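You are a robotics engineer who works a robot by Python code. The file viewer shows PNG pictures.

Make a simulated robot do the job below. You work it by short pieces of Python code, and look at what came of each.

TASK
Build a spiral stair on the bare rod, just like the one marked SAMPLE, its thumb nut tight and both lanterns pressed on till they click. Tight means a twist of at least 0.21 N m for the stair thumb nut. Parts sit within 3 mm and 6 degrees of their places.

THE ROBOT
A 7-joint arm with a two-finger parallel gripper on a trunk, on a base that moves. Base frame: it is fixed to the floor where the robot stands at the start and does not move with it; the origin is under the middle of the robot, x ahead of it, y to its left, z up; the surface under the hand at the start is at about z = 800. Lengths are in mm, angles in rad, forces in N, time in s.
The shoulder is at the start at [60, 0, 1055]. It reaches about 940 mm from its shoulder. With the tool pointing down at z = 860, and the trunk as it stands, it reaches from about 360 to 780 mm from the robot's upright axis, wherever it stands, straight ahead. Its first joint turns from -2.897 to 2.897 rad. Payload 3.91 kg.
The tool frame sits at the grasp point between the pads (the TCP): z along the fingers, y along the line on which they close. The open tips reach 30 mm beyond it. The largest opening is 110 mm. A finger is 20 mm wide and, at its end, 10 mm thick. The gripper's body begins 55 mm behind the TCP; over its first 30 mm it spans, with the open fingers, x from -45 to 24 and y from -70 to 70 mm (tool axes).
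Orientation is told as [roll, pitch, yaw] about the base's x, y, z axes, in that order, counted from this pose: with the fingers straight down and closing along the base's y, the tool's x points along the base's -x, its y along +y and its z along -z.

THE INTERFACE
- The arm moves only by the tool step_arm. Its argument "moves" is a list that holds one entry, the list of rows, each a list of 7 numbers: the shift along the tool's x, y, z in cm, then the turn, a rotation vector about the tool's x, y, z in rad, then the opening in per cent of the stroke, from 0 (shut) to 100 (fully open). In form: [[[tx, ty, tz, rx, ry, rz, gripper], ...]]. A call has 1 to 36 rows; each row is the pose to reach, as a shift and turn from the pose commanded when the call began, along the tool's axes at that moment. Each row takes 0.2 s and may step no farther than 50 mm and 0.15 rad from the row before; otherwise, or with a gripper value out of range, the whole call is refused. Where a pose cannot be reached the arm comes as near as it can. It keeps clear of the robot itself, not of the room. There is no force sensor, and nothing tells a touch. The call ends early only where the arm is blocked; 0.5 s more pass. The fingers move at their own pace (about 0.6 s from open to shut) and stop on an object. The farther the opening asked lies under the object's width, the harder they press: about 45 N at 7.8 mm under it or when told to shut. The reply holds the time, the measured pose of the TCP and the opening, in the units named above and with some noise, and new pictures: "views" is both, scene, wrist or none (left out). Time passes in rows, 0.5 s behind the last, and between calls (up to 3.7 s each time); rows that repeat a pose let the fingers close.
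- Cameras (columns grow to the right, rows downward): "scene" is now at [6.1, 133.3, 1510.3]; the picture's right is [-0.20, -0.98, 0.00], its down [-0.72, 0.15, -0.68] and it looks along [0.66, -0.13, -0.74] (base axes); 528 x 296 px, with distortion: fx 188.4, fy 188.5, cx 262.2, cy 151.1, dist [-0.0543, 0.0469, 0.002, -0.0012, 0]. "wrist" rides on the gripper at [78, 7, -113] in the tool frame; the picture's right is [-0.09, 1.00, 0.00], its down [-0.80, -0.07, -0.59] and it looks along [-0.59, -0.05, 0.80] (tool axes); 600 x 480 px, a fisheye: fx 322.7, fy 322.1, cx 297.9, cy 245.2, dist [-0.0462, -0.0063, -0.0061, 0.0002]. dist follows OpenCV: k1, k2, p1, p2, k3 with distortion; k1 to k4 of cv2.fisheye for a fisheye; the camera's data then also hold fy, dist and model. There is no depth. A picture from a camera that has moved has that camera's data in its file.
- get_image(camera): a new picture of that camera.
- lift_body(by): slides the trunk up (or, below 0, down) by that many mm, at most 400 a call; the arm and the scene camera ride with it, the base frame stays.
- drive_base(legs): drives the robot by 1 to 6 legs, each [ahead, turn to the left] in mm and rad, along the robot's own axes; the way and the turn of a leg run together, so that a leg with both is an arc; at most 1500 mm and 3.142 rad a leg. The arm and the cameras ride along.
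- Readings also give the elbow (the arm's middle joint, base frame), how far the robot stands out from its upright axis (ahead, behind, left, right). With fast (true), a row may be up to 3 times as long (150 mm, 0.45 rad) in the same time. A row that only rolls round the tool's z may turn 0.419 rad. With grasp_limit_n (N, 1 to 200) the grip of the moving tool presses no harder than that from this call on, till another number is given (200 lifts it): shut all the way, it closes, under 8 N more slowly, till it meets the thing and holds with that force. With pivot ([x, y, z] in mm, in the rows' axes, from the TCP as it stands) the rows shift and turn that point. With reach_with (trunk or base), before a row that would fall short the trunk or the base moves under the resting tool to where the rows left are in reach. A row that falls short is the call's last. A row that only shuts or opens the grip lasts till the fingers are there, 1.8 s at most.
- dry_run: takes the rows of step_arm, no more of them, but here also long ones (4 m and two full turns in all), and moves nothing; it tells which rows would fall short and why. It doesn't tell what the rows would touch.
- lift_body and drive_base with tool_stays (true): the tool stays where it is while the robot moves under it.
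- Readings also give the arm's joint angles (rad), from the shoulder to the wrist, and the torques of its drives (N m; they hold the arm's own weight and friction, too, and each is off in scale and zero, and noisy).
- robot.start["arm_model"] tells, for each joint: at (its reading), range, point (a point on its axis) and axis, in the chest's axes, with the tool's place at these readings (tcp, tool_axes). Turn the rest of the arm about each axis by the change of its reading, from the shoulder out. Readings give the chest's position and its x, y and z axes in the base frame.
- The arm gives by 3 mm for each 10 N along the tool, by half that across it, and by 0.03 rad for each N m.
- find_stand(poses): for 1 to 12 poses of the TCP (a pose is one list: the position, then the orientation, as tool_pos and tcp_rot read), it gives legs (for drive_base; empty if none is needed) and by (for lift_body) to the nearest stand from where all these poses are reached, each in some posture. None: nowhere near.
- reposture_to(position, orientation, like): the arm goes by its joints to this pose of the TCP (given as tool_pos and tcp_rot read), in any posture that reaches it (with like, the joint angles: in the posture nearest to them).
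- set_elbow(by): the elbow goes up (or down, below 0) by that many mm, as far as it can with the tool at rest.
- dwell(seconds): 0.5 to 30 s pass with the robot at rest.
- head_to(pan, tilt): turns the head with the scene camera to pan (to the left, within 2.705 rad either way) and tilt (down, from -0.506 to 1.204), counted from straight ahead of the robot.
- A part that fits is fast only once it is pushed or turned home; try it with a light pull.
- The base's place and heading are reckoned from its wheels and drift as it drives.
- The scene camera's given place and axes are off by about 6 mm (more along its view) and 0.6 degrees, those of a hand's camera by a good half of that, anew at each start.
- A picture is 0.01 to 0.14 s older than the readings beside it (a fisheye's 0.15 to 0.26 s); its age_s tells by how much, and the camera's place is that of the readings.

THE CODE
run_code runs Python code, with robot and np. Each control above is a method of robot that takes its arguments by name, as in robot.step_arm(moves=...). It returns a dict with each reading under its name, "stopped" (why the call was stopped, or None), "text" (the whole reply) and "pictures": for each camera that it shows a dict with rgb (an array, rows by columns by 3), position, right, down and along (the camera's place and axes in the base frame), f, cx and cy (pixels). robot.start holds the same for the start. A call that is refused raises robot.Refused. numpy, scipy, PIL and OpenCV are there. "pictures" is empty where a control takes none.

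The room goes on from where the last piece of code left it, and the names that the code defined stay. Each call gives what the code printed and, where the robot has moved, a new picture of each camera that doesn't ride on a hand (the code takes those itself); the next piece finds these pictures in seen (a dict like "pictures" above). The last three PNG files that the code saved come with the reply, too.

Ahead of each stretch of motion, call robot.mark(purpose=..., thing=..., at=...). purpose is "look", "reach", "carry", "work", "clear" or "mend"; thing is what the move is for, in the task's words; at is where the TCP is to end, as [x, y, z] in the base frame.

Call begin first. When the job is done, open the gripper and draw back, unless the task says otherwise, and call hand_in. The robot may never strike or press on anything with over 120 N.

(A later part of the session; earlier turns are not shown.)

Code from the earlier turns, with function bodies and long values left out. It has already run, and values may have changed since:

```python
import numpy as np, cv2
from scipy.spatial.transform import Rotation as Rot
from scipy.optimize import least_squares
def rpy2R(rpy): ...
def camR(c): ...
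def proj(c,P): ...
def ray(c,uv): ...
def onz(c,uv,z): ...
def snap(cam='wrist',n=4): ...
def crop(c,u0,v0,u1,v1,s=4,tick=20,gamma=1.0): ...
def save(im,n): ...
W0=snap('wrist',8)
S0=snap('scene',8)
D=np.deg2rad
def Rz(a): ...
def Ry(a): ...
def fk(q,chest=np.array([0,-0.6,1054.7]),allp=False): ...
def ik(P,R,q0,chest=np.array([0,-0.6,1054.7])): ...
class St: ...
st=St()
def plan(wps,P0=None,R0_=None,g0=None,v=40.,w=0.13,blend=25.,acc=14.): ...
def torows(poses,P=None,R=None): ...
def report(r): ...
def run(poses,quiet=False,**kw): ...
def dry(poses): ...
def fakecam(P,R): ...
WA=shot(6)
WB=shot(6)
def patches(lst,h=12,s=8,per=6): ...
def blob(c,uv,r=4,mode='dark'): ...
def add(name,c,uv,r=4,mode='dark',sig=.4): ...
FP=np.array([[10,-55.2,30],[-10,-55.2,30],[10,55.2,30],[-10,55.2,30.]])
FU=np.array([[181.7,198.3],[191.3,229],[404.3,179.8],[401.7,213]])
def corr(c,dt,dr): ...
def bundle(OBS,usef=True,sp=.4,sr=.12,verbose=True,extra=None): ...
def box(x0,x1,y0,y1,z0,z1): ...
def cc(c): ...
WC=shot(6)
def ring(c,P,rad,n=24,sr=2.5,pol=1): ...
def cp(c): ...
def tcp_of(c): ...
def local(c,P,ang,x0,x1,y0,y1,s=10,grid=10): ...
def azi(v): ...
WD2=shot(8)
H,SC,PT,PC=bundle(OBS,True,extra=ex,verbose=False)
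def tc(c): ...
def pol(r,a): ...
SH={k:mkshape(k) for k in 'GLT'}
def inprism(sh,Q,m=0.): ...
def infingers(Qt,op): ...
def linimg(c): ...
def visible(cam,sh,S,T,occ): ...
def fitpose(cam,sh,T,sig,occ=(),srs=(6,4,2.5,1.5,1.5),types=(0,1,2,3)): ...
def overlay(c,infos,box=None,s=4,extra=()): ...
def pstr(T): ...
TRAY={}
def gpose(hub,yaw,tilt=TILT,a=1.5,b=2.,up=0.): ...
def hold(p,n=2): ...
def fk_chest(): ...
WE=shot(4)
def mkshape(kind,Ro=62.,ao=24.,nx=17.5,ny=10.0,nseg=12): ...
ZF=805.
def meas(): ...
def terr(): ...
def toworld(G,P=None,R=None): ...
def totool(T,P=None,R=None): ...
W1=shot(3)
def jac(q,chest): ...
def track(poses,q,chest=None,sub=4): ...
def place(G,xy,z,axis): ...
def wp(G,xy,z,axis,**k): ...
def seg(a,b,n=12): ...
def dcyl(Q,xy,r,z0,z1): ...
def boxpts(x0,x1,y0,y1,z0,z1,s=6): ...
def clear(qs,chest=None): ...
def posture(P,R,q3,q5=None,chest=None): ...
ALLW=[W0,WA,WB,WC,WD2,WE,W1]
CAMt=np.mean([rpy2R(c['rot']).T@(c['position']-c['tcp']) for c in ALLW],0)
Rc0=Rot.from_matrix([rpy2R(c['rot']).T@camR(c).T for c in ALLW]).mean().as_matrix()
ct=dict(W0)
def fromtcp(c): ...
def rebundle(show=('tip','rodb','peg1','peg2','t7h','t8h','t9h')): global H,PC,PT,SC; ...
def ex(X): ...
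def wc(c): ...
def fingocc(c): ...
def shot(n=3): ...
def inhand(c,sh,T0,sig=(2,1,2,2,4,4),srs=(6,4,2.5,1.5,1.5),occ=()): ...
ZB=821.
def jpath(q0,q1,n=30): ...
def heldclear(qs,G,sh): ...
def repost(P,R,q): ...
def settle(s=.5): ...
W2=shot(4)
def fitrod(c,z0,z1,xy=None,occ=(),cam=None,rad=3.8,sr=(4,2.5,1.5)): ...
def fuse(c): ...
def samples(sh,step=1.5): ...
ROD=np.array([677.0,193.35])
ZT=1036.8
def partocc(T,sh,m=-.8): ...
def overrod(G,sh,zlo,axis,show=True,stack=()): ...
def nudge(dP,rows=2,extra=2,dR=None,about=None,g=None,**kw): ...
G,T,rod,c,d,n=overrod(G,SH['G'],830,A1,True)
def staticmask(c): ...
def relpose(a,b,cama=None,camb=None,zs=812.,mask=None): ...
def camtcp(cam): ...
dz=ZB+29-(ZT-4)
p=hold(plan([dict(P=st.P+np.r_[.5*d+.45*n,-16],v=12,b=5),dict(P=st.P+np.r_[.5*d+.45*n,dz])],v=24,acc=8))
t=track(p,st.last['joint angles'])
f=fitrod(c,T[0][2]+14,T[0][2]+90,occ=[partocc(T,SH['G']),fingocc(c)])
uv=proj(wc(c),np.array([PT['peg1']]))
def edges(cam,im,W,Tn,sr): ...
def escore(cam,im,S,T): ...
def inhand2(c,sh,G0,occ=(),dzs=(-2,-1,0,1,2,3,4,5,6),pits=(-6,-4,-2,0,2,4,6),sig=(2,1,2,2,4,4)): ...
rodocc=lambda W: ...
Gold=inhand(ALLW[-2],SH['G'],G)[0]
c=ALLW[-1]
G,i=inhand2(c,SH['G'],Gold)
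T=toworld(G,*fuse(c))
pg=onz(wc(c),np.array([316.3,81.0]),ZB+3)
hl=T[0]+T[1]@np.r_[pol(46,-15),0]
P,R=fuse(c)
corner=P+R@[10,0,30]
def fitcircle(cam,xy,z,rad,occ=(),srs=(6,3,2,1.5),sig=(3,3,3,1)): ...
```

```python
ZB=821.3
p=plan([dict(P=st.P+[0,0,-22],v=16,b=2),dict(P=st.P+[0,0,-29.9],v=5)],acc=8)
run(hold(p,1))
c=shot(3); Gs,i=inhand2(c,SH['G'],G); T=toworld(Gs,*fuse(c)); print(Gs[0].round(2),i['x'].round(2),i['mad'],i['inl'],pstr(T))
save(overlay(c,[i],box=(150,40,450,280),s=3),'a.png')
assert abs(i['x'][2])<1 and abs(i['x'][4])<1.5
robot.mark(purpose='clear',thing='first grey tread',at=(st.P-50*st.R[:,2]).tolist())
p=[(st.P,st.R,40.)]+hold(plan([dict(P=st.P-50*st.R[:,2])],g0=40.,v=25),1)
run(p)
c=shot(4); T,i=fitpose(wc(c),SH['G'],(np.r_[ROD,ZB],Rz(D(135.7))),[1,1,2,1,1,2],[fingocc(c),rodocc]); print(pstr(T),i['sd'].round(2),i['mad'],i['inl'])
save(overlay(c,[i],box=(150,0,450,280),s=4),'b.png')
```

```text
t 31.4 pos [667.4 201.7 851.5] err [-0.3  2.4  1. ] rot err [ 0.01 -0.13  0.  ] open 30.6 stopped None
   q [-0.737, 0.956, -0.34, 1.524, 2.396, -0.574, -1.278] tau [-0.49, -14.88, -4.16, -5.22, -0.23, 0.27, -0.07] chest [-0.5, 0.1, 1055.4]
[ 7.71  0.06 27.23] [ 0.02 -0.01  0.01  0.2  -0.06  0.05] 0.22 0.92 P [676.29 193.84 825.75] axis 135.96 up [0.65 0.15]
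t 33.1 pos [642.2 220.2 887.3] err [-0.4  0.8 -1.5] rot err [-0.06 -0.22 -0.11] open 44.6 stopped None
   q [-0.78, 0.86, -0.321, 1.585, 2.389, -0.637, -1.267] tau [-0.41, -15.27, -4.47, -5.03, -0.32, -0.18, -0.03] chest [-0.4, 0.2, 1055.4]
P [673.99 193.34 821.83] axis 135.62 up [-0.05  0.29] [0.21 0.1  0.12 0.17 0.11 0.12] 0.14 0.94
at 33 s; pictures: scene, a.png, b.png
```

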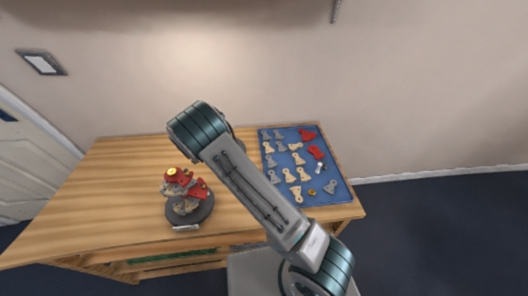

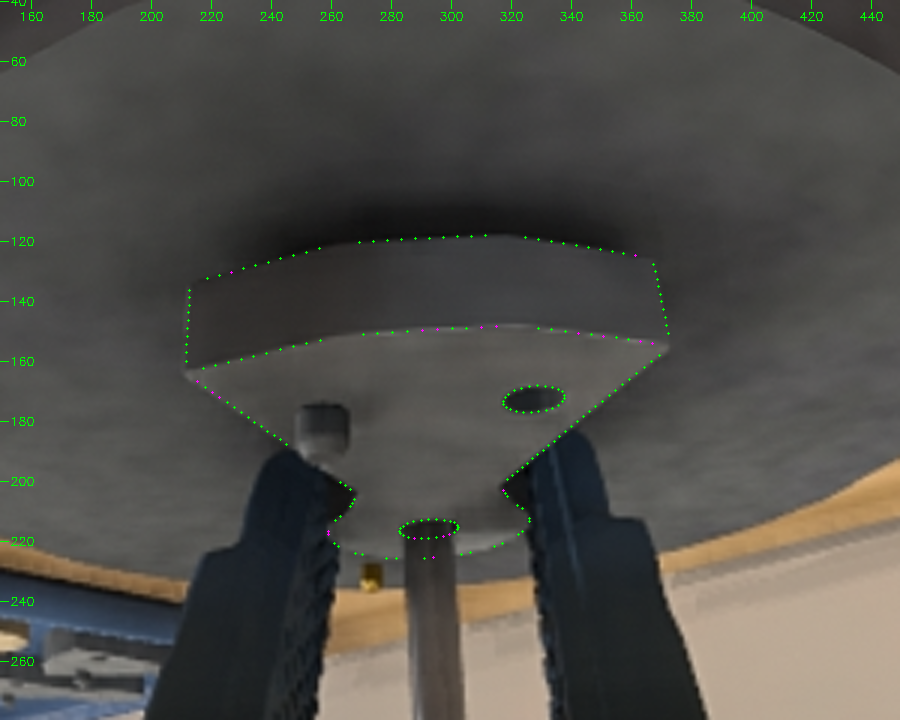

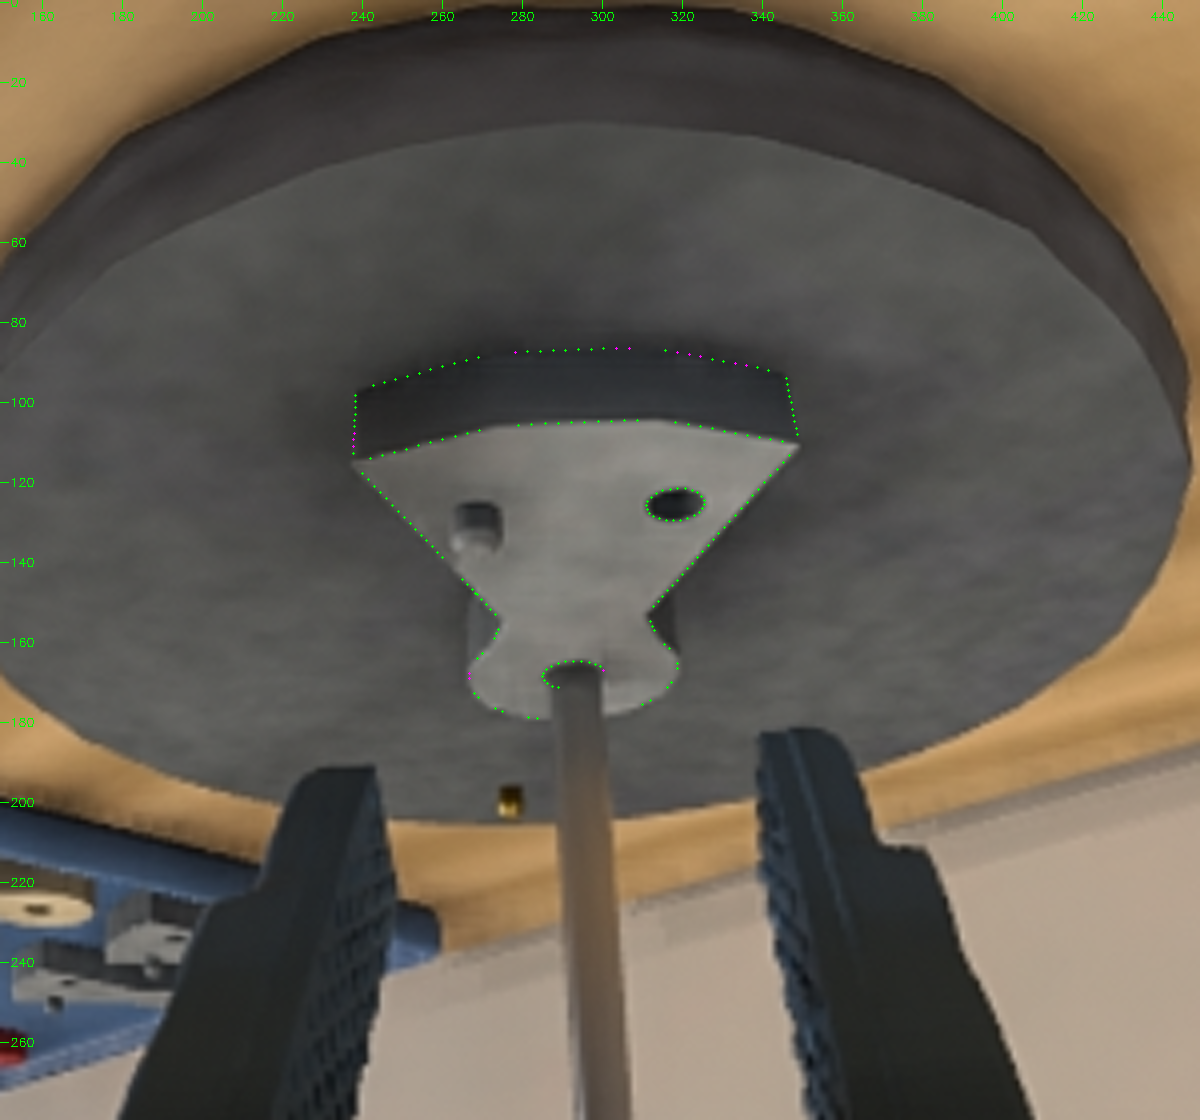

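```python
for k in ALLW[-3:]:
    print(k['t'],'read-cmd',(k['tcp']-k['cmd'][0]).round(2),'cam-cmd',(tcp_of(k)[0]-k['cmd'][0]).round(2),'fk-cmd',(fk(k['q'])[0]-k['cmd'][0]).round(2))
print(st.last['text'])
c=ALLW[-1]; f=fitrod(c,840,900,occ=[fingocc(c)]); print(f['off'],f['xy'],f['cnt'])
x,ii=fitcircle(wc(c),ROD,ZB,95.7,[fingocc(c),partocc(T,SH['G'])],sig=(3,3,3,.1)); print(x.round(2),ii['mad'])
print(onz(wc(c),np.array([277.3,200]),824.2))
for t in ('t13','t14'): 
    Tt,i=fitpose(wc(c),SH['G'],TRAY[t],[4,4,1,.1,.1,1],[fingocc(c)]); print(t,pstr(Tt),pstr(TRAY[t]),i['mad'],i['inl'],i['n'])
S2=snap('scene',6); save(np.hstack([crop(S0,200,105,270,175,8,10),crop(S2,200,105,270,175,8,10)]),'a.png')
```

```text
30.1 read-cmd [-0.28  1.77  0.95] cam-cmd [0.05 0.95 0.55] fk-cmd [-0.16  1.66  0.42]
31.4 read-cmd [-0.28  2.37  1.05] cam-cmd [-0.83  1.22  1.46] fk-cmd [-0.55  1.85  0.46]
33.1 read-cmd [-0.43  0.84 -1.51] cam-cmd [-2.68 -0.19  0.32] fk-cmd [-0.58 -0.59 -1.18]
t: 33.1
tool_pos: [642.2, 220.2, 887.3]
tcp_rot: [0.008, -0.7, -0.687]
opening: 44.6
joint angles: [-0.78, 0.86, -0.321, 1.585, 2.389, -0.637, -1.267]
joint torques: [-0.41, -15.27, -4.47, -5.03, -0.32, -0.18, -0.03]
elbow: [290.7, 209.7, 1277.1]
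joints allow a turn about the tool's z of: [4.538, -1.92]
trunk travel left (down, up): [-500.0, 110.0]
robot x, y, heading: [1.1, 0.5, -0.0]
stands out: [683.0, 250.0, 362.0, 258.0]
chest position: [-0.4, 0.2, 1055.4]
chest axes: [[1.0, 0.0, 0.0], [0.0, 1.0, -0.0003], [0.0, 0.0003, 1.0]]
head pan, tilt: [-0.201, 0.826]
-1.2907474880675713 [676.14276495 192.3850248 ] (55, 52)
[674.29 193.33 821.61  95.7 ] 0.24290783639505906
[719.03792917 132.84698474 824.2       ]
t13 P [769.07 -19.16 804.92] axis 191.21 up [-0.01 -0.02] P [772.89 -19.64 805.  ] axis 191.55 up [0. 0.] 0.16 0.91 138
t14 P [764.08 -88.69 804.42] axis 191.27 up [ 0.01 -0.04] P [767.65 -87.73 805.  ] axis 191.83 up [0. 0.] 0.22 0.9 186
at 33 s; pictures: a.png
```

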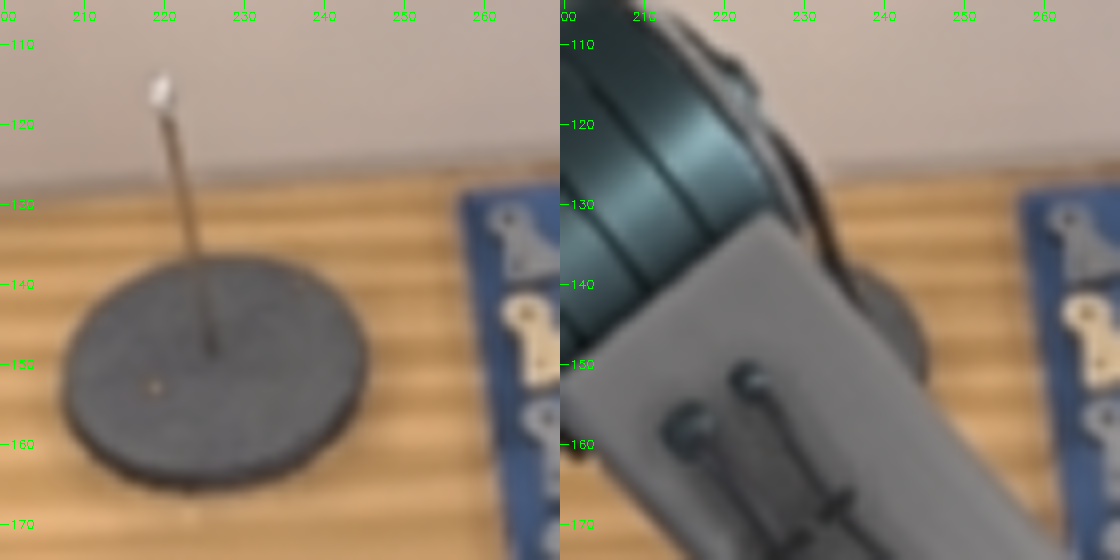

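```python
fr=[k for k in ALLW if k.get('t',0) not in (30.1,31.4)]
Pc=np.array([k['cmd'][0] for k in fr]); Pm=np.array([(k['tcp']+tcp_of(k)[0])/2 for k in fr])
Er=np.array([Rot.from_matrix(fuse(k)[1]@k['cmd'][1].T).as_rotvec() for k in fr]); print(np.rad2deg(Er.mean(0)).round(3),np.rad2deg(Er.std(0)).round(3))
print((Pm-Pc).mean(0).round(2),(Pm-Pc).std(0).round(2),np.array([k['tcp']-tcp_of(k)[0] for k in fr]).std(0).round(2))
wq=Er.mean(0); Q=Rot.from_rotvec(wq).as_matrix(); tb=(Pm-Pc@Q.T).mean(0); print((Pm-Pc@Q.T-tb).std(0).round(2))
for k in ALLW: k['cmd']=(Q@k['cmd'][0]+tb,Q@k['cmd'][1])
st.P=Q@st.P+tb; st.R=Q@st.R
for k in ALLW:
    if k.get('t',0) in (30.1,31.4): k['free']=False
def fuse(c):
    Pc,Rc=tcp_of(c); Rr=rpy2R(c['rot']); w=[.27,.27,.46] if c.get('free',True) else [.4,.4,.2]
    return (w[0]*c['tcp']+w[1]*Pc+w[2]*c['cmd'][0],Rot.from_matrix([Rr,Rc,c['cmd'][1]]).mean([.42,.42,.16]).as_matrix())
rebundle()
for k in ALLW[-6:]:
    Gk,i=inhand2(k,SH['G'],Gold,dzs=(0,4.4),pits=(0,)) if k['open']<35 else (None,None)
    if Gk is not None:
        T_=toworld(Gk,*fuse(k)); f=fitrod(k,830,1010,occ=[partocc(T_,SH['G']),fingocc(k)]); print(k['t'],pstr(T_),round(f['off'],2))
print(pstr(fitpose(wc(ALLW[-1]),SH['G'],(np.r_[ROD,ZB],Rz(D(135.7))),[2,2,2,1,1,2],[fingocc(ALLW[-1]),rodocc])[0]))
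```

```text
[ 0.071 -0.004 -0.036] [0.162 0.076 0.111]
[-0.17  0.67 -0.13] [0.81 0.58 0.54] [0.93 0.85 1.04]
[0.82 0.63 0.62]
cost 34.818747733015265 n 148
hand [ 2.72 -0.34  2.15] [-0.1  -0.2   0.07] sd [0.31 0.5  0.47] [0.07 0.09 0.05] fo [ 1.42 -0.46]
[[-0.01  0.01 -0.02 -0.   -0.01 -0.01]
 [ 0.32 -0.27 -0.    0.06  0.11 -0.03]
 [-0.01  0.3  -0.65  0.03 -0.05 -0.01]
 [-0.32  0.09 -0.16 -0.01 -0.16 -0.  ]
 [ 0.36 -0.14  0.37 -0.04  0.09  0.07]
 [-0.12  0.    0.36 -0.01 -0.02 -0.  ]
 [-0.34  0.07 -0.36  0.01 -0.05 -0.04]
 [ 0.06 -0.03  0.52 -0.    0.    0.  ]
 [ 0.22  0.23  0.02 -0.07  0.09  0.02]]
peg1 [653.3 233.2 823.9] [0.6 0.6 0.7]
peg2 [721.7 133.6 824.1] [0.6 0.5 0.7]
rodb [676.8 193.6 822.2] [0.5 0.4 0.8]
t7h [586.   -5.9 817.2] [0.4 0.3 0.6]
t8h [581.2 -73.9 817.2] [0.5 0.3 0.6]
t9h [ 576.2 -142.2  817.3] [0.5 0.3 0.6]
tip [ 676.7  193.6 1037. ] [0.4 0.4 0.5]
25.4 P [ 677.56  194.28 1041.81] axis 135.37 up [ 0.07 -0.1 ] -0.49
26.3 P [ 675.92  193.16 1039.12] axis 135.36 up [ 0.03 -0.17] -0.73
27.4 P [ 675.72  193.54 1033.32] axis 135.37 up [ 0.   -0.12] -0.1
30.1 P [676.59 193.54 855.26] axis 135.86 up [ 0.49 -0.01] -0.22
31.4 P [676.25 193.88 825.77] axis 135.94 up [0.66 0.13] -0.25
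P [674.29 193.74 822.23] axis 135.60 up [0.02 0.24]
at 33 s; pictures: none, as the robot has not moved
```

```python
c=ALLW[-1]; cam=wc(c); Tk=fitpose(cam,SH['G'],(np.r_[ROD,ZB],Rz(D(135.7))),[2,2,2,1,1,2],[fingocc(c),rodocc])[0]
a=np.arange(0,360,1.); E=np.c_[np.cos(D(a)),np.sin(D(a)),0*a]; Tn=np.c_[-E[:,1],E[:,0],0*a]
rows=[]
for k,cx in ((c,np.array([674.6,193.6,821.9])),(W2,np.array([676.8,193.5,821.3])),(WC,np.array([676.8,193.5,821.3]))):
    cam=wc(k); W=cx+95.6*E; e,nn,wt=edges(cam,linimg(k),W,Tn,3); r=np.linalg.norm(onz(cam,e,cx[2])-cx,axis=1); uv=proj(cam,W); ok=(wt>.5)&(uv[:,1]>4)
    rr=np.where(ok,r,np.nan); sm=np.array([np.nanmean(np.roll(rr,-j+12)[:25]) if ok[j] else np.nan for j in range(360)]); dr=np.nan_to_num(np.clip(rr-sm,-1,1))
    F=np.fft.rfft(dr); nb=12+np.abs(F[12:64]).argmax(); print(nb,np.abs(F[nb])/ok.sum()*2,'phase',(-np.rad2deg(np.angle(F[nb]))/nb)%(360/nb),np.nanmedian(rr))
save(np.hstack([local(wc(WD2),np.array([751,-236.5,817.2]),206,-22,92,-62,62,5),local(wc(WD2),np.array([598,-250,817.2]),199,-35,70,-62,62,5)]),'a.png')
save(np.hstack([local(wc(W0),np.array([751,-236.5,817.2]),206,-22,92,-62,62,5),local(wc(W0),np.array([598,-250,817.2]),199,-35,70,-62,62,5)]),'b.png')
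```

```text
12 0.16094541446607566 phase 16.21068472460707 95.67102900523807
13 0.190310692900371 phase 15.053519954553623 95.09768907112898
19 0.22604513722989703 phase 15.01987433410142 95.20612989867925
at 33 s; pictures: a.png, b.png
```

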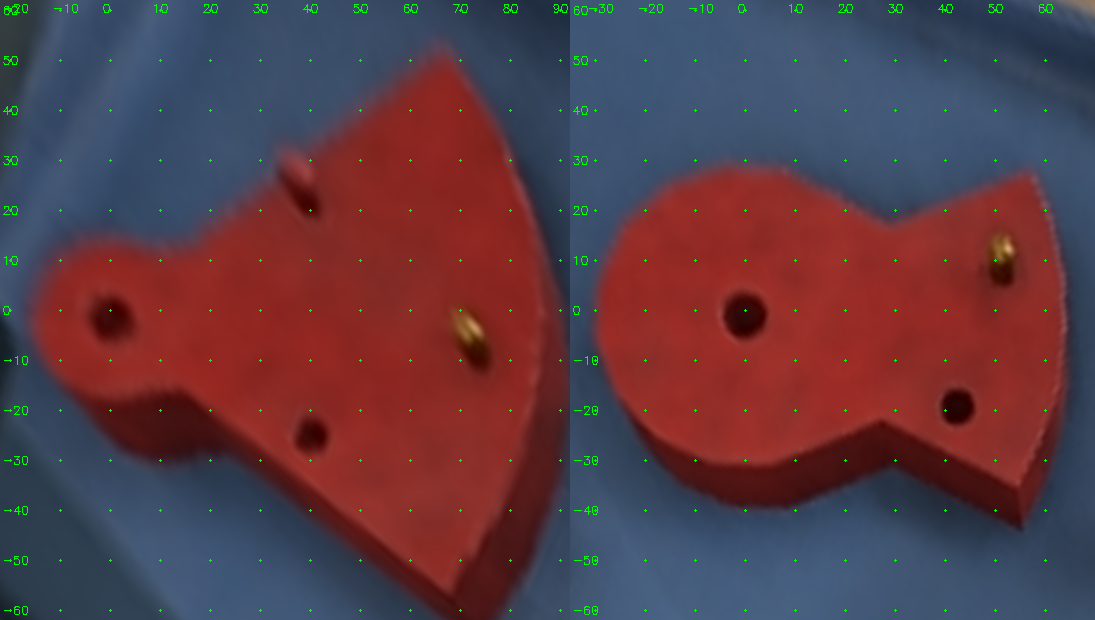

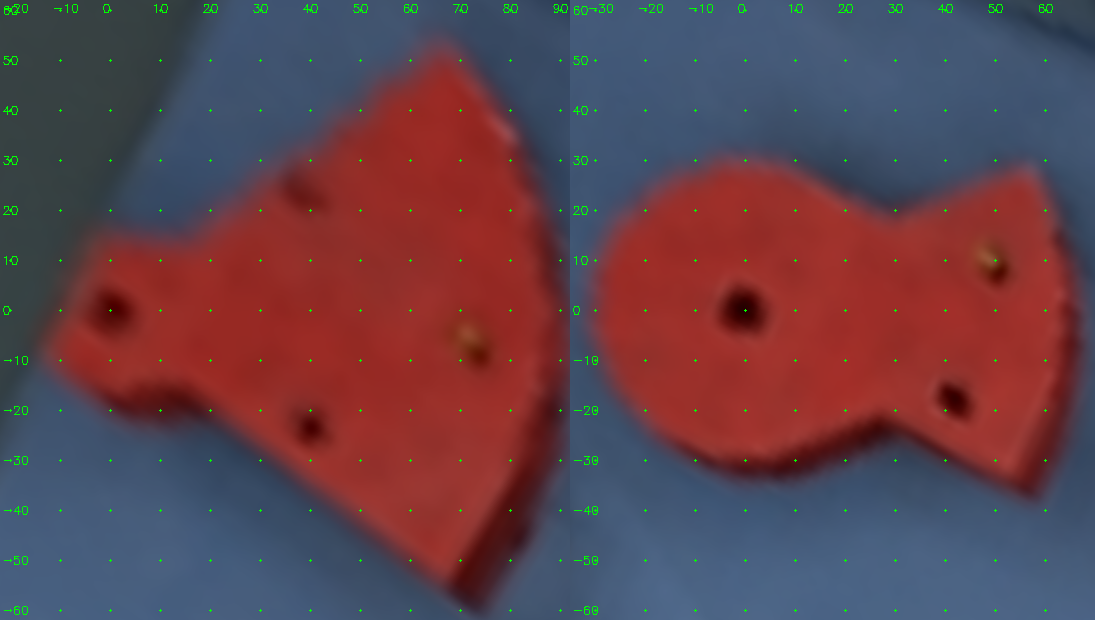

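```python
def rimfit(k,cx,occ):
    cam=wc(k); x=np.r_[cx,95.5]
    for sr in (4,2.5):
        W=x[:3]+x[3]*E; e,nn,wt=edges(cam,linimg(k),W,Tn,sr); uv=proj(cam,W); v=(wt>.5)&(uv[:,1]>4)&(uv[:,1]<285)
        Qq=W[:,None]+(cam['position']-W)[:,None]*np.linspace(.01,.95,250)[None,:,None]
        for f in occ: v&=~(np.convolve(f(Qq).any(1),np.ones(5),'same')>0)
        r=least_squares(lambda x:np.r_[((proj(cam,x[:3]+x[3]*E)-e)*nn).sum(1)*v/.5,(x[2]-cx[2])/.3],x,loss='soft_l1'); x=r.x
    dr=np.linalg.norm(onz(cam,e,x[2])-x[:3],axis=1)-x[3]; best=[]
    for N in range(12,49):
        for ph in np.arange(0,360/N,.25):
            m=np.cos(np.pi/N)/np.cos(D((a-ph)%(360/N)-180/N))*x[3]; m-=m.mean(); best.append((np.mean(np.minimum((dr-m)[v]**2,.25)),N,ph))
    best.sort(); return x.round(2),[(round(b[0],3),b[1],b[2]) for b in best[:3]],round(np.mean(np.minimum(dr[v]**2,.25)),3),v.sum()
print(rimfit(c,np.array([674.6,193.6,821.9]),[fingocc(c),rodocc]))
for k in (W2,WC,WA,WD2): print(rimfit(k,np.array([676.8,193.5,821.3]),[fingocc(k),rodocc]))
```

```text
(array([674.79, 193.61, 821.9 ,  95.74]), [(np.float64(0.095), 26, np.float64(12.25)), (np.float64(0.095), 45, np.float64(4.25)), (np.float64(0.095), 26, np.float64(12.5))], np.float64(0.097), np.int64(297))
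(array([675.76, 193.49, 821.3 ,  95.57]), [(np.float64(0.101), 39, np.float64(8.5)), (np.float64(0.101), 39, np.float64(8.75)), (np.float64(0.101), 39, np.float64(9.0))], np.float64(0.104), np.int64(218))
(array([678.15, 192.37, 821.3 ,  95.53]), [(np.float64(0.11), 36, np.float64(6.25)), (np.float64(0.11), 36, np.float64(6.5)), (np.float64(0.11), 36, np.float64(6.75))], np.float64(0.117), np.int64(276))
(array([678.04, 194.62, 821.3 ,  95.53]), [(np.float64(0.111), 27, np.float64(5.25)), (np.float64(0.111), 27, np.float64(5.5)), (np.float64(0.111), 27, np.float64(5.0))], np.float64(0.119), np.int64(349))
(array([675.95, 195.17, 821.3 ,  95.08]), [(np.float64(0.109), 26, np.float64(11.5)), (np.float64(0.109), 26, np.float64(11.25)), (np.float64(0.109), 26, np.float64(11.0))], np.float64(0.12), np.int64(201))
at 33 s; pictures: none, as the robot has not moved
```

```python
def mkL():
    P=[pol(86,a) for a in np.linspace(-39,39,9)]+[[15.5,14.6]]+[pol(16,a) for a in np.linspace(70,290,11)]+[[15.5,-14.6]]
    return dict(kind='L',poly=np.array(P),holes=[(np.zeros(2),4.6),(pol(46,-30),3.5)],peg=pol(46,30),Rh=16,corners=[0,8],ha=30,lamp=pol(74,-5.5))
def mkT():
    P=[pol(64,a) for a in np.linspace(-29,29,6)]+[[28.3,20.0]]+[pol(30,a) for a in np.linspace(68,292,21)]+[[28.3,-20.0]]
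    return dict(kind='T',poly=np.array(P),holes=[(np.zeros(2),4.6),(pol(46,-20),3.5)],peg=pol(51,13),Rh=30,corners=[0,5],ha=20,lamp=pol(51,13))
SH['L']=mkL(); SH['T']=mkT()
OBJ={t:dict(sh='G',x=np.r_[PT[t+'h'][:2] if t+'h' in PT else T[0][:2],ZF,azi(T[1][:,0])%360],tray=True,t0=-1,t1=1e9) for t,T in TRAY.items()}
OBJ['t8']['t1']=16; OBJ['L']=dict(sh='L',x=np.array([751,-235.5,ZF,206.]),tray=True,t0=-1,t1=1e9); OBJ['T']=dict(sh='T',x=np.array([598,-249.5,ZF,195.7]),tray=True,t0=-1,t1=1e9)
OBJ['s1']=dict(sh='G',x=np.array([676.5,193.6,ZB,135.6]),tray=False,t0=32,t1=1e9,lev=0)
OBJ['plate']=dict(sh=None,x=np.array([676.7,193.6,ZB,0.]),tray=False,t0=-1,t1=1e9)
OBJ['splate']=dict(sh=None,x=np.array([406.3,364,ZB,0.]),tray=False,t0=-1,t1=1e9)
for k,t_ in zip((W0,WA,WB,WC,WD2,WE,W1),(0,2.8,5.3,8,13.2,15.2,17.3)): k['t']=t_
W0['open']=110.4
def oT(o): x=OBJ[o]['x']; return x[:3].copy(),Rz(D(x[3]))
def pose(c):
    P,R=fuse(c); d=c.get('dp',np.zeros(6)); return P+d[:3],Rot.from_rotvec(D(d[3:])).as_matrix()@R
def mkcam(c,P,R,Hh=None):
    Hh=H if Hh is None else Hh; d={k:c[k] for k in ('f','fy','cx','cy','dist','model','rgb')}; M=R@Rc0
    d['position']=P+R@CAMt+M@Hh[:3]; d['right'],d['down'],d['along']=(M@Rot.from_rotvec(Hh[3:]).as_matrix()).T; return d
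def wc(c): return mkcam(c,*pose(c))
def fingocc(c):
    P,R=pose(c); return lambda W: infingers((W-P)@R,c['open']+1.5)
def cylocc(xy,r,z0,z1): return lambda W:(np.hypot(W[...,0]-xy[0],W[...,1]-xy[1])<r)&(W[...,2]>z0)&(W[...,2]<z1)
def nearocc(T,sh):
    def f(W):
        o=np.zeros(W.shape[:-1],bool); m=(np.abs(W[...,2]-T[0][2]-8)<16)&(np.abs(W[...,0]-T[0][0])<90)&(np.abs(W[...,1]-T[0][1])<90)
        if m.any(): o[m]=inprism(sh,(W[m]-T[0])@T[1],-.3)
        return o
    return f
def live(c): return [o for o in OBJ if OBJ[o]['t0']<=c['t']<OBJ[o]['t1']]
EXTRAOCC=[]
def sceneocc(c,skip=None):
    occ=[fingocc(c),cylocc(OBJ['plate']['x'][:2],4.3,800,ZT)]+[f for t0,t1,f in EXTRAOCC if t0<=c['t']<t1]
    if c.get('held'): occ.append(nearocc(toworld(c['held'][0],*pose(c)),c['held'][1]))
    x0=OBJ[skip]['x'][:2] if skip else None
    return occ+[nearocc(oT(o),SH[OBJ[o]['sh']]) for o in live(c) if OBJ[o]['sh'] and o!=skip and (skip is None or np.linalg.norm(OBJ[o]['x'][:2]-x0)<130)]
def inview(uv): return (uv[...,0]>4)&(uv[...,0]<595)&(uv[...,1]>4)&(uv[...,1]<298-(uv[...,0]-150)*.055)&(np.hypot(uv[...,0]-298,uv[...,1]-245)<322)
def free(cam,W,occ):
    Qq=W[:,None]+(cam['position']-W)[:,None]*np.r_[np.linspace(.006,.3,150),np.linspace(.3,.95,130)][None,:,None]; v=inview(proj(cam,W))
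    for f in occ:
        if v.any(): v[v]&=~f(Qq[v]).any(1)
    return v
RIM=np.full(180,95.5)
def model(c,cam,o):
    """local points, tangents and weights of the visible edges of object o"""
    P,R=oT(o); occ=sceneocc(c,o)
    if OBJ[o]['sh']:
        sh=SH[OBJ[o]['sh']]
        if not inview(proj(cam,np.c_[sh['poly'],np.full(len(sh['poly']),12)]@R.T+P)).any(): return []
        S=samples(sh); S=S[visible(cam,sh,S,(P,R),occ)]
        if len(S)<15: return []
        W=S[:,:3]@R.T+P; oc=R.T@(cam['position']-P); face=(S[:,6:9]*(oc-S[:,:3])).sum(1)>0
        uv=proj(cam,W); t=proj(cam,W+.05*S[:,3:6]@R.T)-uv; nn=np.c_[t[:,1],-t[:,0]]; nn/=np.linalg.norm(nn,axis=1,keepdims=True)+1e-12
        gap=np.abs(((proj(cam,W+R[:,2]*np.where(S[:,9]==1,12,-12)[:,None])-uv)*nn).sum(1)); w=np.where(S[:,9]==1,.5,1.)*~((S[:,9]<2)&face&(gap<3.5))
        return [(S[:,:3],S[:,3:6],w*(1. if sh['kind']=='G' else .5),12)]
    aa=np.arange(0,360,2.); Ee=np.c_[np.cos(D(aa)),np.sin(D(aa)),0*aa]; X=Ee*(RIM[:,None] if o=='plate' else 95.5); out=[]
    if o=='splate': occ=occ+[cylocc(P[:2],64,821.5,1050),cylocc(P[:2]+pol(50,282),52,875,930),cylocc(P[:2]+pol(75,288),13,821.5,885),cylocc(P[:2]+pol(105,185),45,800,835)]
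    v=free(cam,X+P,occ); v=np.convolve(np.r_[v[-2:],v,v[:2]],np.ones(5),'valid')==5
    if v.sum()>10: out.append((X[v],np.c_[-Ee[:,1],Ee[:,0],0*aa][v],np.ones(v.sum())*(1 if o=='plate' else .6),10))
    if o=='plate':
        d=P[:2]-cam['position'][:2]; d/=np.linalg.norm(d); n=np.array([-d[1],d[0],0]); zs=np.arange(3,ZT-ZB-24,1.5); Xs=[np.c_[0*zs,0*zs,zs]+s*3.93*n for s in (-1,1)]
        occ=occ[:1]+occ[2:]; v=free(cam,Xs[0]+P,occ)&free(cam,Xs[1]+P,occ); v=np.convolve(v,np.ones(5),'same')==5
        if v.sum()>5: out.append((np.vstack([Xs[0][v],Xs[1][v]]),np.tile([0,0,1.],(2*v.sum(),1)),np.ones(2*v.sum()),12))
    return out
def detect(c,cam,mods,sr):
    im=linimg(c); B=[]
    for o,(X,Tn,w,neff) in mods:
        P,R=oT(o); e,nn,wt=edges(cam,im,X@R.T+P,Tn@R.T,sr); wt=wt*w; k=wt>.15
        if k.sum()>=10: B.append(dict(o=o,X=X[k],e=e[k],nn=nn[k],w=wt[k]*min(1,np.sqrt(neff*min(1,k.sum()/60)/k.sum()))/.3))
    return B
def bres(cam,b,x=None):
    x=OBJ[b['o']]['x'] if x is None else x
    return ((proj(cam,b['X']@Rz(D(x[3])).T+x[:3])-b['e'])*b['nn']).sum(1)
PSIG=np.array([.7,.7,.7,.07,.07,.07])
def locate(c,srs=(6,4,2.5,1.5),skip=(),verbose=True):
    c['dp']=c.get('dp',np.zeros(6)); cam=wc(c); mods=[(o,m) for o in live(c) if o not in skip for m in model(c,cam,o)]; P,R=fuse(c)
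    camx=lambda d: mkcam(c,P+d[:3],Rot.from_rotvec(D(d[3:])).as_matrix()@R)
    for sr in srs:
        B=detect(c,wc(c),mods,sr); k=max(.5,sr/3)
        def f(d):
            cm=camx(d); return np.concatenate([d/PSIG]+[(lambda r:np.sign(r)*k*np.sqrt(np.log1p((r/k)**2)))(bres(cm,b))*b['w'] for b in B])
        s=least_squares(f,c['dp']); c['dp']=s.x
    c['B']=B; c['cov']=np.linalg.inv(s.jac.T@s.jac); cam=wc(c)
    if verbose: print('t',c['t'],'dp',c['dp'].round(2),'sd',np.sqrt(np.diag(c['cov']))[:3].round(2),' '.join('%s:%d/%.2f'%(b['o'],len(b['X']),np.median(np.abs(bres(cam,b)))) for b in B))
    return cam
def binfo(c):
    cam=wc(c); out=[]
    for b in c['B']:
        x=OBJ[b['o']]['x']; out.append(dict(uv=proj(cam,b['X']@Rz(D(x[3])).T+x[:3]),ok=np.abs(bres(cam,b))<.7))
    return out
def adjust(pics,iters=3):
    global H,ZF,ZB,ROD
    pics=[c for c in pics if c.get('B')]; names=list(OBJ); npi=len(pics); io_={o:6+6*npi+4*i for i,o in enumerate(names)}; N=6+6*npi+4*len(names)+1
    fo=1.4
    for it in range(iters):
        A=np.zeros((N,N)); g=np.zeros(N); cost=0
        def acc(idx,J,r):
            nonlocal cost; A[np.ix_(idx,idx)]+=J.T@J; g[idx]+=J.T@r; cost+=r@r
        for j,c in enumerate(pics):
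            P,R=pose(c); cams=[mkcam(c,P,R)]
            for k in range(6): h=H.copy(); h[k]+=.01 if k<3 else D(.01); cams.append(mkcam(c,P,R,h))
            for k in range(6): d=np.eye(6)[k]*.01; cams.append(mkcam(c,P+d[:3],Rot.from_rotvec(D(d[3:])).as_matrix()@R))
            acc(np.arange(6)+6+6*j,np.diag(1/PSIG),c['dp']/PSIG)
            for b in c['B']:
                r=bres(cams[0],b); w=b['w']/np.sqrt(1+(r/.6)**2); x=OBJ[b['o']]['x']
                J=np.array([bres(cm,b)-r for cm in cams[1:]]+[bres(cams[0],b,x+np.eye(4)[k]*.01)-r for k in range(4)]).T/.01
                acc(np.r_[np.arange(6),np.arange(6)+6+6*j,io_[b['o']]+np.arange(4)],J*w[:,None],r*w)
        def hres(h,fo):
            k=corr(ct,h[:3],h[3:]); F=FP+np.array([[0,-1,0],[0,-1,0],[0,1,0],[0,1,0]])*fo-[0,0,.3]
            r=[h[:3]/3.5,h[3:]/D(.4),((proj(k,F)-FU)/.7).ravel(),[(fo-1.4)/.5]]
            for Xc in HUBC: r.append([(k['position']+camR(k).T@Xc)[1]/.15])
            return np.concatenate(r)
        r=hres(H,fo); J=np.array([hres(H+np.eye(6)[k]*(.01 if k<3 else D(.01)),fo)-r for k in range(6)]+[hres(H,fo+.01)-r]).T/.01; acc(np.r_[np.arange(6),N-1],J,r)
        ip=io_['plate']; xp=OBJ['plate']['x']; tr=[o for o in names if OBJ[o]['tray']]
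        for o in names:
            x=OBJ[o]['x']; i0=io_[o]; acc(i0+np.arange(4),np.diag([.1,.1,.1,.1 if OBJ[o]['sh'] else 1e3]),np.zeros(4))
            if OBJ[o]['tray'] and o!=tr[0]: acc(np.array([i0+2,io_[tr[0]]+2]),np.array([[1,-1.]])/.05,np.array([x[2]-OBJ[tr[0]]['x'][2]])/.05)
            if o=='splate': acc(np.array([i0+2,ip+2]),np.array([[1,-1.]])/.05,np.array([x[2]-xp[2]])/.05)
            if 'lev' in OBJ[o]:
                for k,sg in ((0,.6),(1,.6),(2,.4)): acc(np.array([i0+k,ip+k]),np.array([[1,-1.]])/sg,np.array([x[k]-xp[k]-(12*OBJ[o]['lev'] if k==2 else 0)])/sg)
        dx=-np.linalg.solve(A,g); H=H+np.r_[dx[:3],D(dx[3:6])]; fo+=dx[-1]
        for j,c in enumerate(pics): c['dp']=c['dp']+dx[6+6*j:12+6*j]
        for o in names: OBJ[o]['x']=OBJ[o]['x']+dx[io_[o]:io_[o]+4]
    sd=np.sqrt(np.diag(np.linalg.inv(A))); ZF=OBJ['t1']['x'][2]; ROD=OBJ['plate']['x'][:2].copy(); ZB=OBJ['plate']['x'][2]
    print('cost %.1f'%cost,'H',H[:3].round(2),np.rad2deg(H[3:]).round(2),'sd',sd[:6].round(2),'fo %.2f'%fo,'ZF %.2f'%ZF,'plate',OBJ['plate']['x'][:3].round(2),sd[ip:ip+3].round(2))
k=tc(W2); HUBC=[camR(k)@(Gold[0]+Gold[1]@[0,0,7]-k['position'])]
for k in ALLW:
    if k['open']<35: k['held']=(inhand2(k,SH['G'],Gold,dzs=(0,4.4),pits=(0,))[0],SH['G'])
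EXTRAOCC.append((-1,1e9,cylocc((465,-216),12,800,867)))
for rep in range(3):
    for k in ALLW: locate(k,srs=(6,4,2.5) if rep==0 else (2.5,1.5),verbose=rep==2)
    adjust(ALLW)
```

```text
cost 1131.9 H [ 2.29 -0.66  1.7 ] [-0.19 -0.05  0.1 ] sd [0.19 0.2  0.3  0.02 0.05 0.03] fo 1.59 ZF 804.60 plate [676.14 194.21 821.6 ] [0.29 0.24 0.3 ]
cost 1021.4 H [ 2.24 -0.64  1.7 ] [-0.18 -0.03  0.1 ] sd [0.19 0.2  0.3  0.02 0.05 0.03] fo 1.59 ZF 804.56 plate [676.1  194.27 821.64] [0.29 0.24 0.3 ]
t 0 dp [-1.08  0.11  0.07 -0.02  0.11  0.02] sd [0.27 0.27 0.25] t1:113/0.13 t2:127/0.13 t3:139/0.18 t4:111/0.20 t5:136/0.24 t6:139/0.15 t7:176/0.16 t8:134/0.14 t9:139/0.18 t10:196/0.14 t11:196/0.15 t12:138/0.20 t13:143/0.14 t14:146/0.20 L:147/0.18 T:193/0.22 plate:62/0.14 splate:85/0.32
t 2.8 dp [-1.85 -0.82  0.35 -0.06  0.01 -0.03] sd [0.24 0.27 0.2 ] t3:151/0.62 t10:209/0.15 t11:56/0.22 t13:206/0.14 t14:179/0.23 plate:173/0.17 plate:244/0.21 splate:37/0.25
t 5.3 dp [-0.02 -0.65 -0.24 -0.02  0.05 -0.12] sd [0.2  0.22 0.22] t1:29/0.90 t2:20/0.77 t4:28/0.83 t5:110/0.64 t7:83/0.70 t8:132/0.72 t10:35/0.76 t11:182/0.72 t12:93/0.50 t14:159/0.75 L:41/0.73 plate:58/0.10 splate:82/0.98
t 8 dp [-1.24  1.16  0.28  0.05  0.07  0.05] sd [0.17 0.37 0.25] t3:33/0.69 L:18/0.89 T:31/0.58 plate:132/0.20 plate:244/0.18 splate:106/0.11
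t 13.2 dp [ 0.41 -0.33 -0.81 -0.02  0.06 -0.05] sd [0.08 0.07 0.09] t4:94/0.17 t5:43/0.08 t6:38/0.07 t7:187/0.14 t8:202/0.14 t9:147/0.21 t10:76/0.15 t11:208/0.17 t12:136/0.16 t13:113/0.20 t14:144/0.22 L:311/0.18 T:286/0.20 plate:97/0.15
t 15.2 dp [-0.33 -0.66 -0.37 -0.04 -0.02 -0.03] sd [0.04 0.03 0.03] t1:52/0.49 t2:22/0.83 t3:77/0.64 t4:80/0.14 t5:42/0.08 t6:42/0.07 t7:215/0.18 t8:201/0.22 t9:237/0.21 t10:76/0.22 t11:152/0.20 t12:201/0.19 t13:155/0.27 t14:122/0.20 L:304/0.19 T:167/0.16 plate:173/0.12 plate:28/0.07
t 17.3 dp [ 0.66  0.1  -0.75  0.01  0.    0.02] sd [0.04 0.03 0.02] t1:36/0.56 t2:34/0.54 t3:102/0.66 t4:92/0.20 t5:65/0.11 t6:44/0.15 t7:184/0.14 t9:232/0.24 t10:57/0.17 t11:94/0.16 t12:193/0.20 t13:168/0.29 t14:21/0.48 L:284/0.21 T:117/0.14 plate:108/0.11
t 23.6 dp [-0.1   0.4   0.35 -0.    0.02  0.04] sd [0.29 0.12 0.18] t2:87/0.15 t3:171/0.19 t4:200/0.17 t5:199/0.12 t6:199/0.10 t7:187/0.16 t9:191/0.12 t10:201/0.19 t11:197/0.17 t12:191/0.12 t13:59/0.99 t14:124/0.34 L:271/0.14 T:265/0.14 plate:102/0.15 plate:244/0.09
t 25.4 dp [ 0.19  0.29  0.8   0.02 -0.07  0.  ] sd [0.25 0.19 0.28] t4:31/0.13 t5:73/0.13 t6:102/0.08 t7:200/0.14 t9:199/0.11 t10:187/0.12 t11:188/0.16 t12:188/0.13 t13:200/0.14 t14:197/0.16 L:262/0.12 T:280/0.12 plate:62/0.16 plate:144/0.20
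t 26.3 dp [ 0.51  0.56  0.99 -0.05 -0.02  0.01] sd [0.25 0.19 0.27] t4:33/0.13 t5:74/0.16 t6:104/0.11 t7:200/0.12 t9:199/0.11 t10:187/0.11 t11:188/0.14 t12:188/0.14 t13:201/0.17 t14:198/0.20 L:262/0.12 T:280/0.10 plate:63/0.12 plate:144/0.13
t 27.4 dp [ 0.35 -0.1   0.61 -0.04  0.01  0.03] sd [0.25 0.19 0.27] t4:35/0.12 t5:74/0.13 t6:103/0.10 t7:200/0.12 t9:199/0.11 t10:187/0.13 t11:188/0.14 t12:188/0.11 t13:201/0.21 t14:198/0.18 L:262/0.15 T:279/0.14 plate:66/0.11 plate:144/0.13
t 30.1 dp [ 0.24  0.22 -0.99 -0.01 -0.03  0.03] sd [0.12 0.1  0.1 ] t7:196/0.15 t9:203/0.15 t10:204/0.19 t11:187/0.19 t12:158/0.17 t13:186/0.24 t14:198/0.22 L:288/0.22 T:284/0.16 plate:116/0.26 plate:30/0.19 splate:22/1.00
t 31.4 dp [ 0.58 -0.07  0.42  0.01 -0.01 -0.01] sd [0.08 0.08 0.09] t7:179/0.14 t9:203/0.18 t10:198/0.19 t11:174/0.24 t12:148/0.28 t13:162/0.29 t14:184/0.26 L:282/0.29 T:260/0.20 plate:131/0.25 plate:28/0.24 splate:11/1.04
t 33.1 dp [ 1.84 -0.03 -0.66  0.01 -0.04  0.08] sd [0.11 0.08 0.1 ] t4:40/0.10 t5:43/0.13 t6:47/0.16 t7:189/0.13 t9:189/0.16 t10:196/0.20 t11:188/0.23 t12:162/0.19 t13:152/0.21 t14:173/0.24 L:277/0.22 T:279/0.20 s1:191/0.15 plate:145/0.24 plate:78/0.26
cost 1020.6 H [ 2.2  -0.63  1.74] [-0.18 -0.02  0.1 ] sd [0.19 0.2  0.3  0.02 0.05 0.03] fo 1.57 ZF 804.53 plate [676.09 194.25 821.62] [0.29 0.24 0.3 ]
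at 33 s; pictures: none, as the robot has not moved
```

```python
def proj(c,P):
    P=np.asarray(P,float); sh=P.shape[:-1]; P=P.reshape(-1,3)
    if '_M' not in c or c['_k'] is not c['right']: c['_M']=camR(c); c['_k']=c['right']
    X=(P-c['position'])@c['_M'].T; d=c['dist']
    if c['model']=='fisheye':
        r=np.hypot(X[:,0],X[:,1]); th=np.arctan2(r,X[:,2]); t=np.minimum(th,1.25)
        td=th*(1+d[0]*t**2+d[1]*t**4+d[2]*t**6+d[3]*t**8)
        s=td/np.maximum(r,1e-9); x=X[:,0]*s; y=X[:,1]*s
    else:
        a=X[:,0]/X[:,2]; b=X[:,1]/X[:,2]; r2=a*a+b*b
        k=1+d[0]*r2+d[1]*r2**2+d[4]*r2**3
        x=a*k+2*d[2]*a*b+d[3]*(r2+2*a*a); y=b*k+d[2]*(r2+2*b*b)+2*d[3]*a*b
    return np.stack([c['f']*x+c['cx'],c['fy']*y+c['cy']],-1).reshape(sh+(2,))
_locate=locate
def locate(c,srs=(6,4,2.5,1.5),skip=(),verbose=True):
    cam=_locate(c,srs,skip,False); bad=[b['o'] for b in c['B'] if np.median(np.abs(bres(cam,b)))>.5] if srs[-1]<2 else []
    if bad: cam=_locate(c,(2,1.5),tuple(skip)+tuple(bad),False)
    if verbose: print('t',c['t'],'dp',c['dp'].round(2),'sd',np.sqrt(np.diag(c['cov']))[:3].round(2),' '.join('%s:%d/%.2f'%(b['o'],len(b['X']),np.median(np.abs(bres(cam,b)))) for b in c['B']),'BAD' if bad else '',bad or '')
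    return cam
for rep in range(2):
    for k in ALLW: locate(k,srs=(4,2.5,1.5),verbose=False)
    adjust(ALLW)
# learn the rim's profile
num=np.zeros(180); den=np.zeros(180)
for k in ALLW:
    cam=wc(k)
    for b in k['B']:
        if b['o']=='plate' and np.abs(b['X'][:,2]).max()<1:
            x=OBJ['plate']['x']; r=np.linalg.norm(onz(cam,b['e'],x[2])-x[:3],axis=1); j=np.round(np.rad2deg(np.arctan2(b['X'][:,1],b['X'][:,0]))/2).astype(int)%180
            sens=np.abs(((proj(cam,b['X']*(1+.1/95.5)+x[:3])-proj(cam,b['X']+x[:3]))*b['nn']).sum(1))/.1; w=sens**2*(np.abs(r-95.5)<1.3); np.add.at(num,j,w*r); np.add.at(den,j,w)
RIM=(num+.3*95.5)/(den+.3); print(RIM.round(1)[::3],RIM.mean())
for rep in range(2):
    for k in ALLW: locate(k,srs=(2.5,1.5),verbose=False)
    adjust(ALLW)
for k in ALLW:
    P,R=pose(k); print(k['t'],'true-cmd',(P-k['cmd'][0]).round(2),'true-read',(P-k['tcp']).round(2),'true-cam',(P-tcp_of(k)[0]).round(2),k['dp'][3:].round(2))
    if k.get('held'):
        Gk,i=inhand2(k,SH['G'],k['held'][0],dzs=(0,),pits=(0,)); k['held']=(Gk,SH['G']); T_=toworld(Gk,P,R); e=T_[0][:2]-ROD; print('     hub-rod ahead %.2f left %.2f z %.2f'%(e@d,e@n,T_[0][2]))
print({o:OBJ[o]['x'].round(1).tolist() for o in OBJ})
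for k,uv in ((WA,(266.4,231.7)),(WC,(295.2,269.0)),(W2,(408.6,235.6))):
    cam=wc(k); r_=ray(cam,np.array(uv)); s=np.linalg.norm(ROD-cam['position'][:2])/np.linalg.norm(r_[:2]); print('tip',(cam['position']+s*r_).round(2))
```

```text
cost 809.2 H [ 2.17 -0.6   1.72] [-0.17 -0.01  0.1 ] sd [0.2  0.2  0.31 0.03 0.06 0.03] fo 1.58 ZF 804.54 plate [676.05 194.26 821.66] [0.3  0.24 0.3 ]
cost 809.3 H [ 2.17 -0.6   1.73] [-0.17 -0.01  0.1 ] sd [0.2  0.2  0.31 0.03 0.06 0.03] fo 1.58 ZF 804.54 plate [676.05 194.26 821.66] [0.3  0.24 0.3 ]
[95.4 95.4 95.5 95.5 95.6 95.  96.  96.1 95.4 95.4 95.4 95.5 96.  95.7 95.6 95.5 95.4 95.7 96.2 95.5 95.4 95.7 95.6 95.8 95.4 95.5 95.2 95.5 95.5 95.2 95.7 95.3 96.1 95.7 95.7 95.3 95.2 95.4 95.6
 95.5 95.3 96.  95.  95.4 95.7 95.4 95.5 95.4 95.4 95.7 95.5 95.8 95.6 95.9 95.8 95.5 95.3 95.4 95.5 95.8] 95.54877969370848
cost 776.1 H [ 2.16 -0.61  1.72] [-0.17 -0.01  0.1 ] sd [0.2  0.2  0.31 0.03 0.06 0.03] fo 1.58 ZF 804.54 plate [676.05 194.26 821.65] [0.3  0.24 0.3 ]
cost 775.1 H [ 2.16 -0.61  1.72] [-0.17 -0.01  0.1 ] sd [0.2  0.2  0.31 0.03 0.06 0.03] fo 1.58 ZF 804.53 plate [676.05 194.26 821.65] [0.3  0.24 0.3 ]
0 true-cmd [-1.03 -0.52  0.47] true-read [-1.44  0.09 -0.04] true-cam [-0.76  0.85 -0.78] [-0.02  0.09  0.01]
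2.8 true-cmd [-2.29 -0.89  0.7 ] true-read [-1.36 -0.55  0.98] true-cam [-2.04 -0.62  1.1 ] [-0.08  0.07 -0.07]
5.3 true-cmd [ 0.63 -0.42 -0.64] true-read [-0.57 -1.53  0.15] true-cam [ 0.23 -0.72 -1.57] [-0.03  0.01 -0.04]
8 true-cmd [-1.61  1.57 -0.39] true-read [-1.17  1.43  0.41] true-cam [-0.9   0.86  0.85] [0.07 0.07 0.01]
13.2 true-cmd [ 0.86 -0.21 -0.84] true-read [-0.21 -0.23 -1.08] true-cam [ 0.31 -1.05 -0.64] [-0.01  0.04 -0.04]
15.2 true-cmd [ 0.02 -1.19  0.3 ] true-read [-0.13 -0.97 -1.03] true-cam [-1.04  0.24 -1.04] [-0.04 -0.04 -0.02]
17.3 true-cmd [ 0.43 -0.45 -0.66] true-read [ 0.6   0.56 -1.31] true-cam [ 1.19  0.27 -0.5 ] [ 0.01 -0.01  0.02]
     hub-rod ahead 111.78 left -261.30 z 804.50
23.6 true-cmd [-0.61  0.67  0.15] true-read [ 0.75 -0.85  0.52] true-cam [-0.14  1.19  0.59] [-0.01  0.01  0.02]
     hub-rod ahead -51.42 left -75.54 z 1020.35
25.4 true-cmd [0.92 0.51 0.69] true-read [-0.61 -0.31  1.26] true-cam [-0.38  0.52  0.72] [ 0.02 -0.06  0.  ]
     hub-rod ahead 0.65 left 1.34 z 1042.70
26.3 true-cmd [0.8  0.6  0.88] true-read [-0.41  0.5   0.35] true-cam [0.83 0.57 2.01] [-0.06 -0.02  0.01]
     hub-rod ahead 0.27 left -0.22 z 1040.20
27.4 true-cmd [0.19 0.38 0.89] true-read [ 0.9  -0.15  1.26] true-cam [-0.   -0.86 -0.37] [-0.05  0.01  0.03]
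     hub-rod ahead 0.19 left -0.67 z 1034.00
30.1 true-cmd [ 0.16  0.73 -0.39] true-read [ 0.36 -0.28 -1.32] true-cam [ 0.02  0.54 -0.93] [-0.01 -0.02  0.03]
     hub-rod ahead 0.48 left 0.11 z 854.31
31.4 true-cmd [0.15 0.76 1.43] true-read [ 0.35 -0.82  0.4 ] true-cam [ 0.89  0.33 -0.01] [ 0.01 -0.01 -0.01]
     hub-rod ahead 0.43 left 0.12 z 826.24
33.1 true-cmd [ 0.99 -0.26 -1.02] true-read [ 1.35 -0.34  0.53] true-cam [ 3.6   0.69 -1.3 ] [-0.   -0.04  0.08]
{'t1': [399.7, 7.8, 804.5, 190.9], 't2': [338.5, -82.0, 804.5, 359.3], 't3': [386.1, -260.7, 804.5, 129.8], 't4': [492.8, 1.0, 804.6, 190.6], 't5': [488.0, -67.2, 804.5, 191.1], 't6': [483.0, -135.5, 804.5, 190.8], 't7': [585.9, -5.9, 804.6, 190.8], 't8': [581.0, -74.2, 804.5, 190.7], 't9': [576.1, -142.3, 804.5, 190.9], 't10': [679.1, -12.8, 804.5, 190.8], 't11': [674.2, -81.1, 804.5, 190.7], 't12': [640.9, -188.5, 804.5, 98.7], 't13': [772.3, -19.6, 804.5, 190.8], 't14': [767.3, -87.9, 804.5, 190.8], 'L': [749.4, -234.6, 804.5, 206.0], 'T': [597.5, -249.0, 804.5, 196.1], 's1': [675.9, 194.2, 821.6, 135.9], 'plate': [676.1, 194.3, 821.6, -0.0], 'splate': [406.9, 364.3, 821.6, -0.0]}
tip [ 676.1   194.18 1036.98]
tip [ 675.84  194.3  1037.75]
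tip [ 675.97  194.05 1036.88]
at 33 s; pictures: none, as the robot has not moved
```

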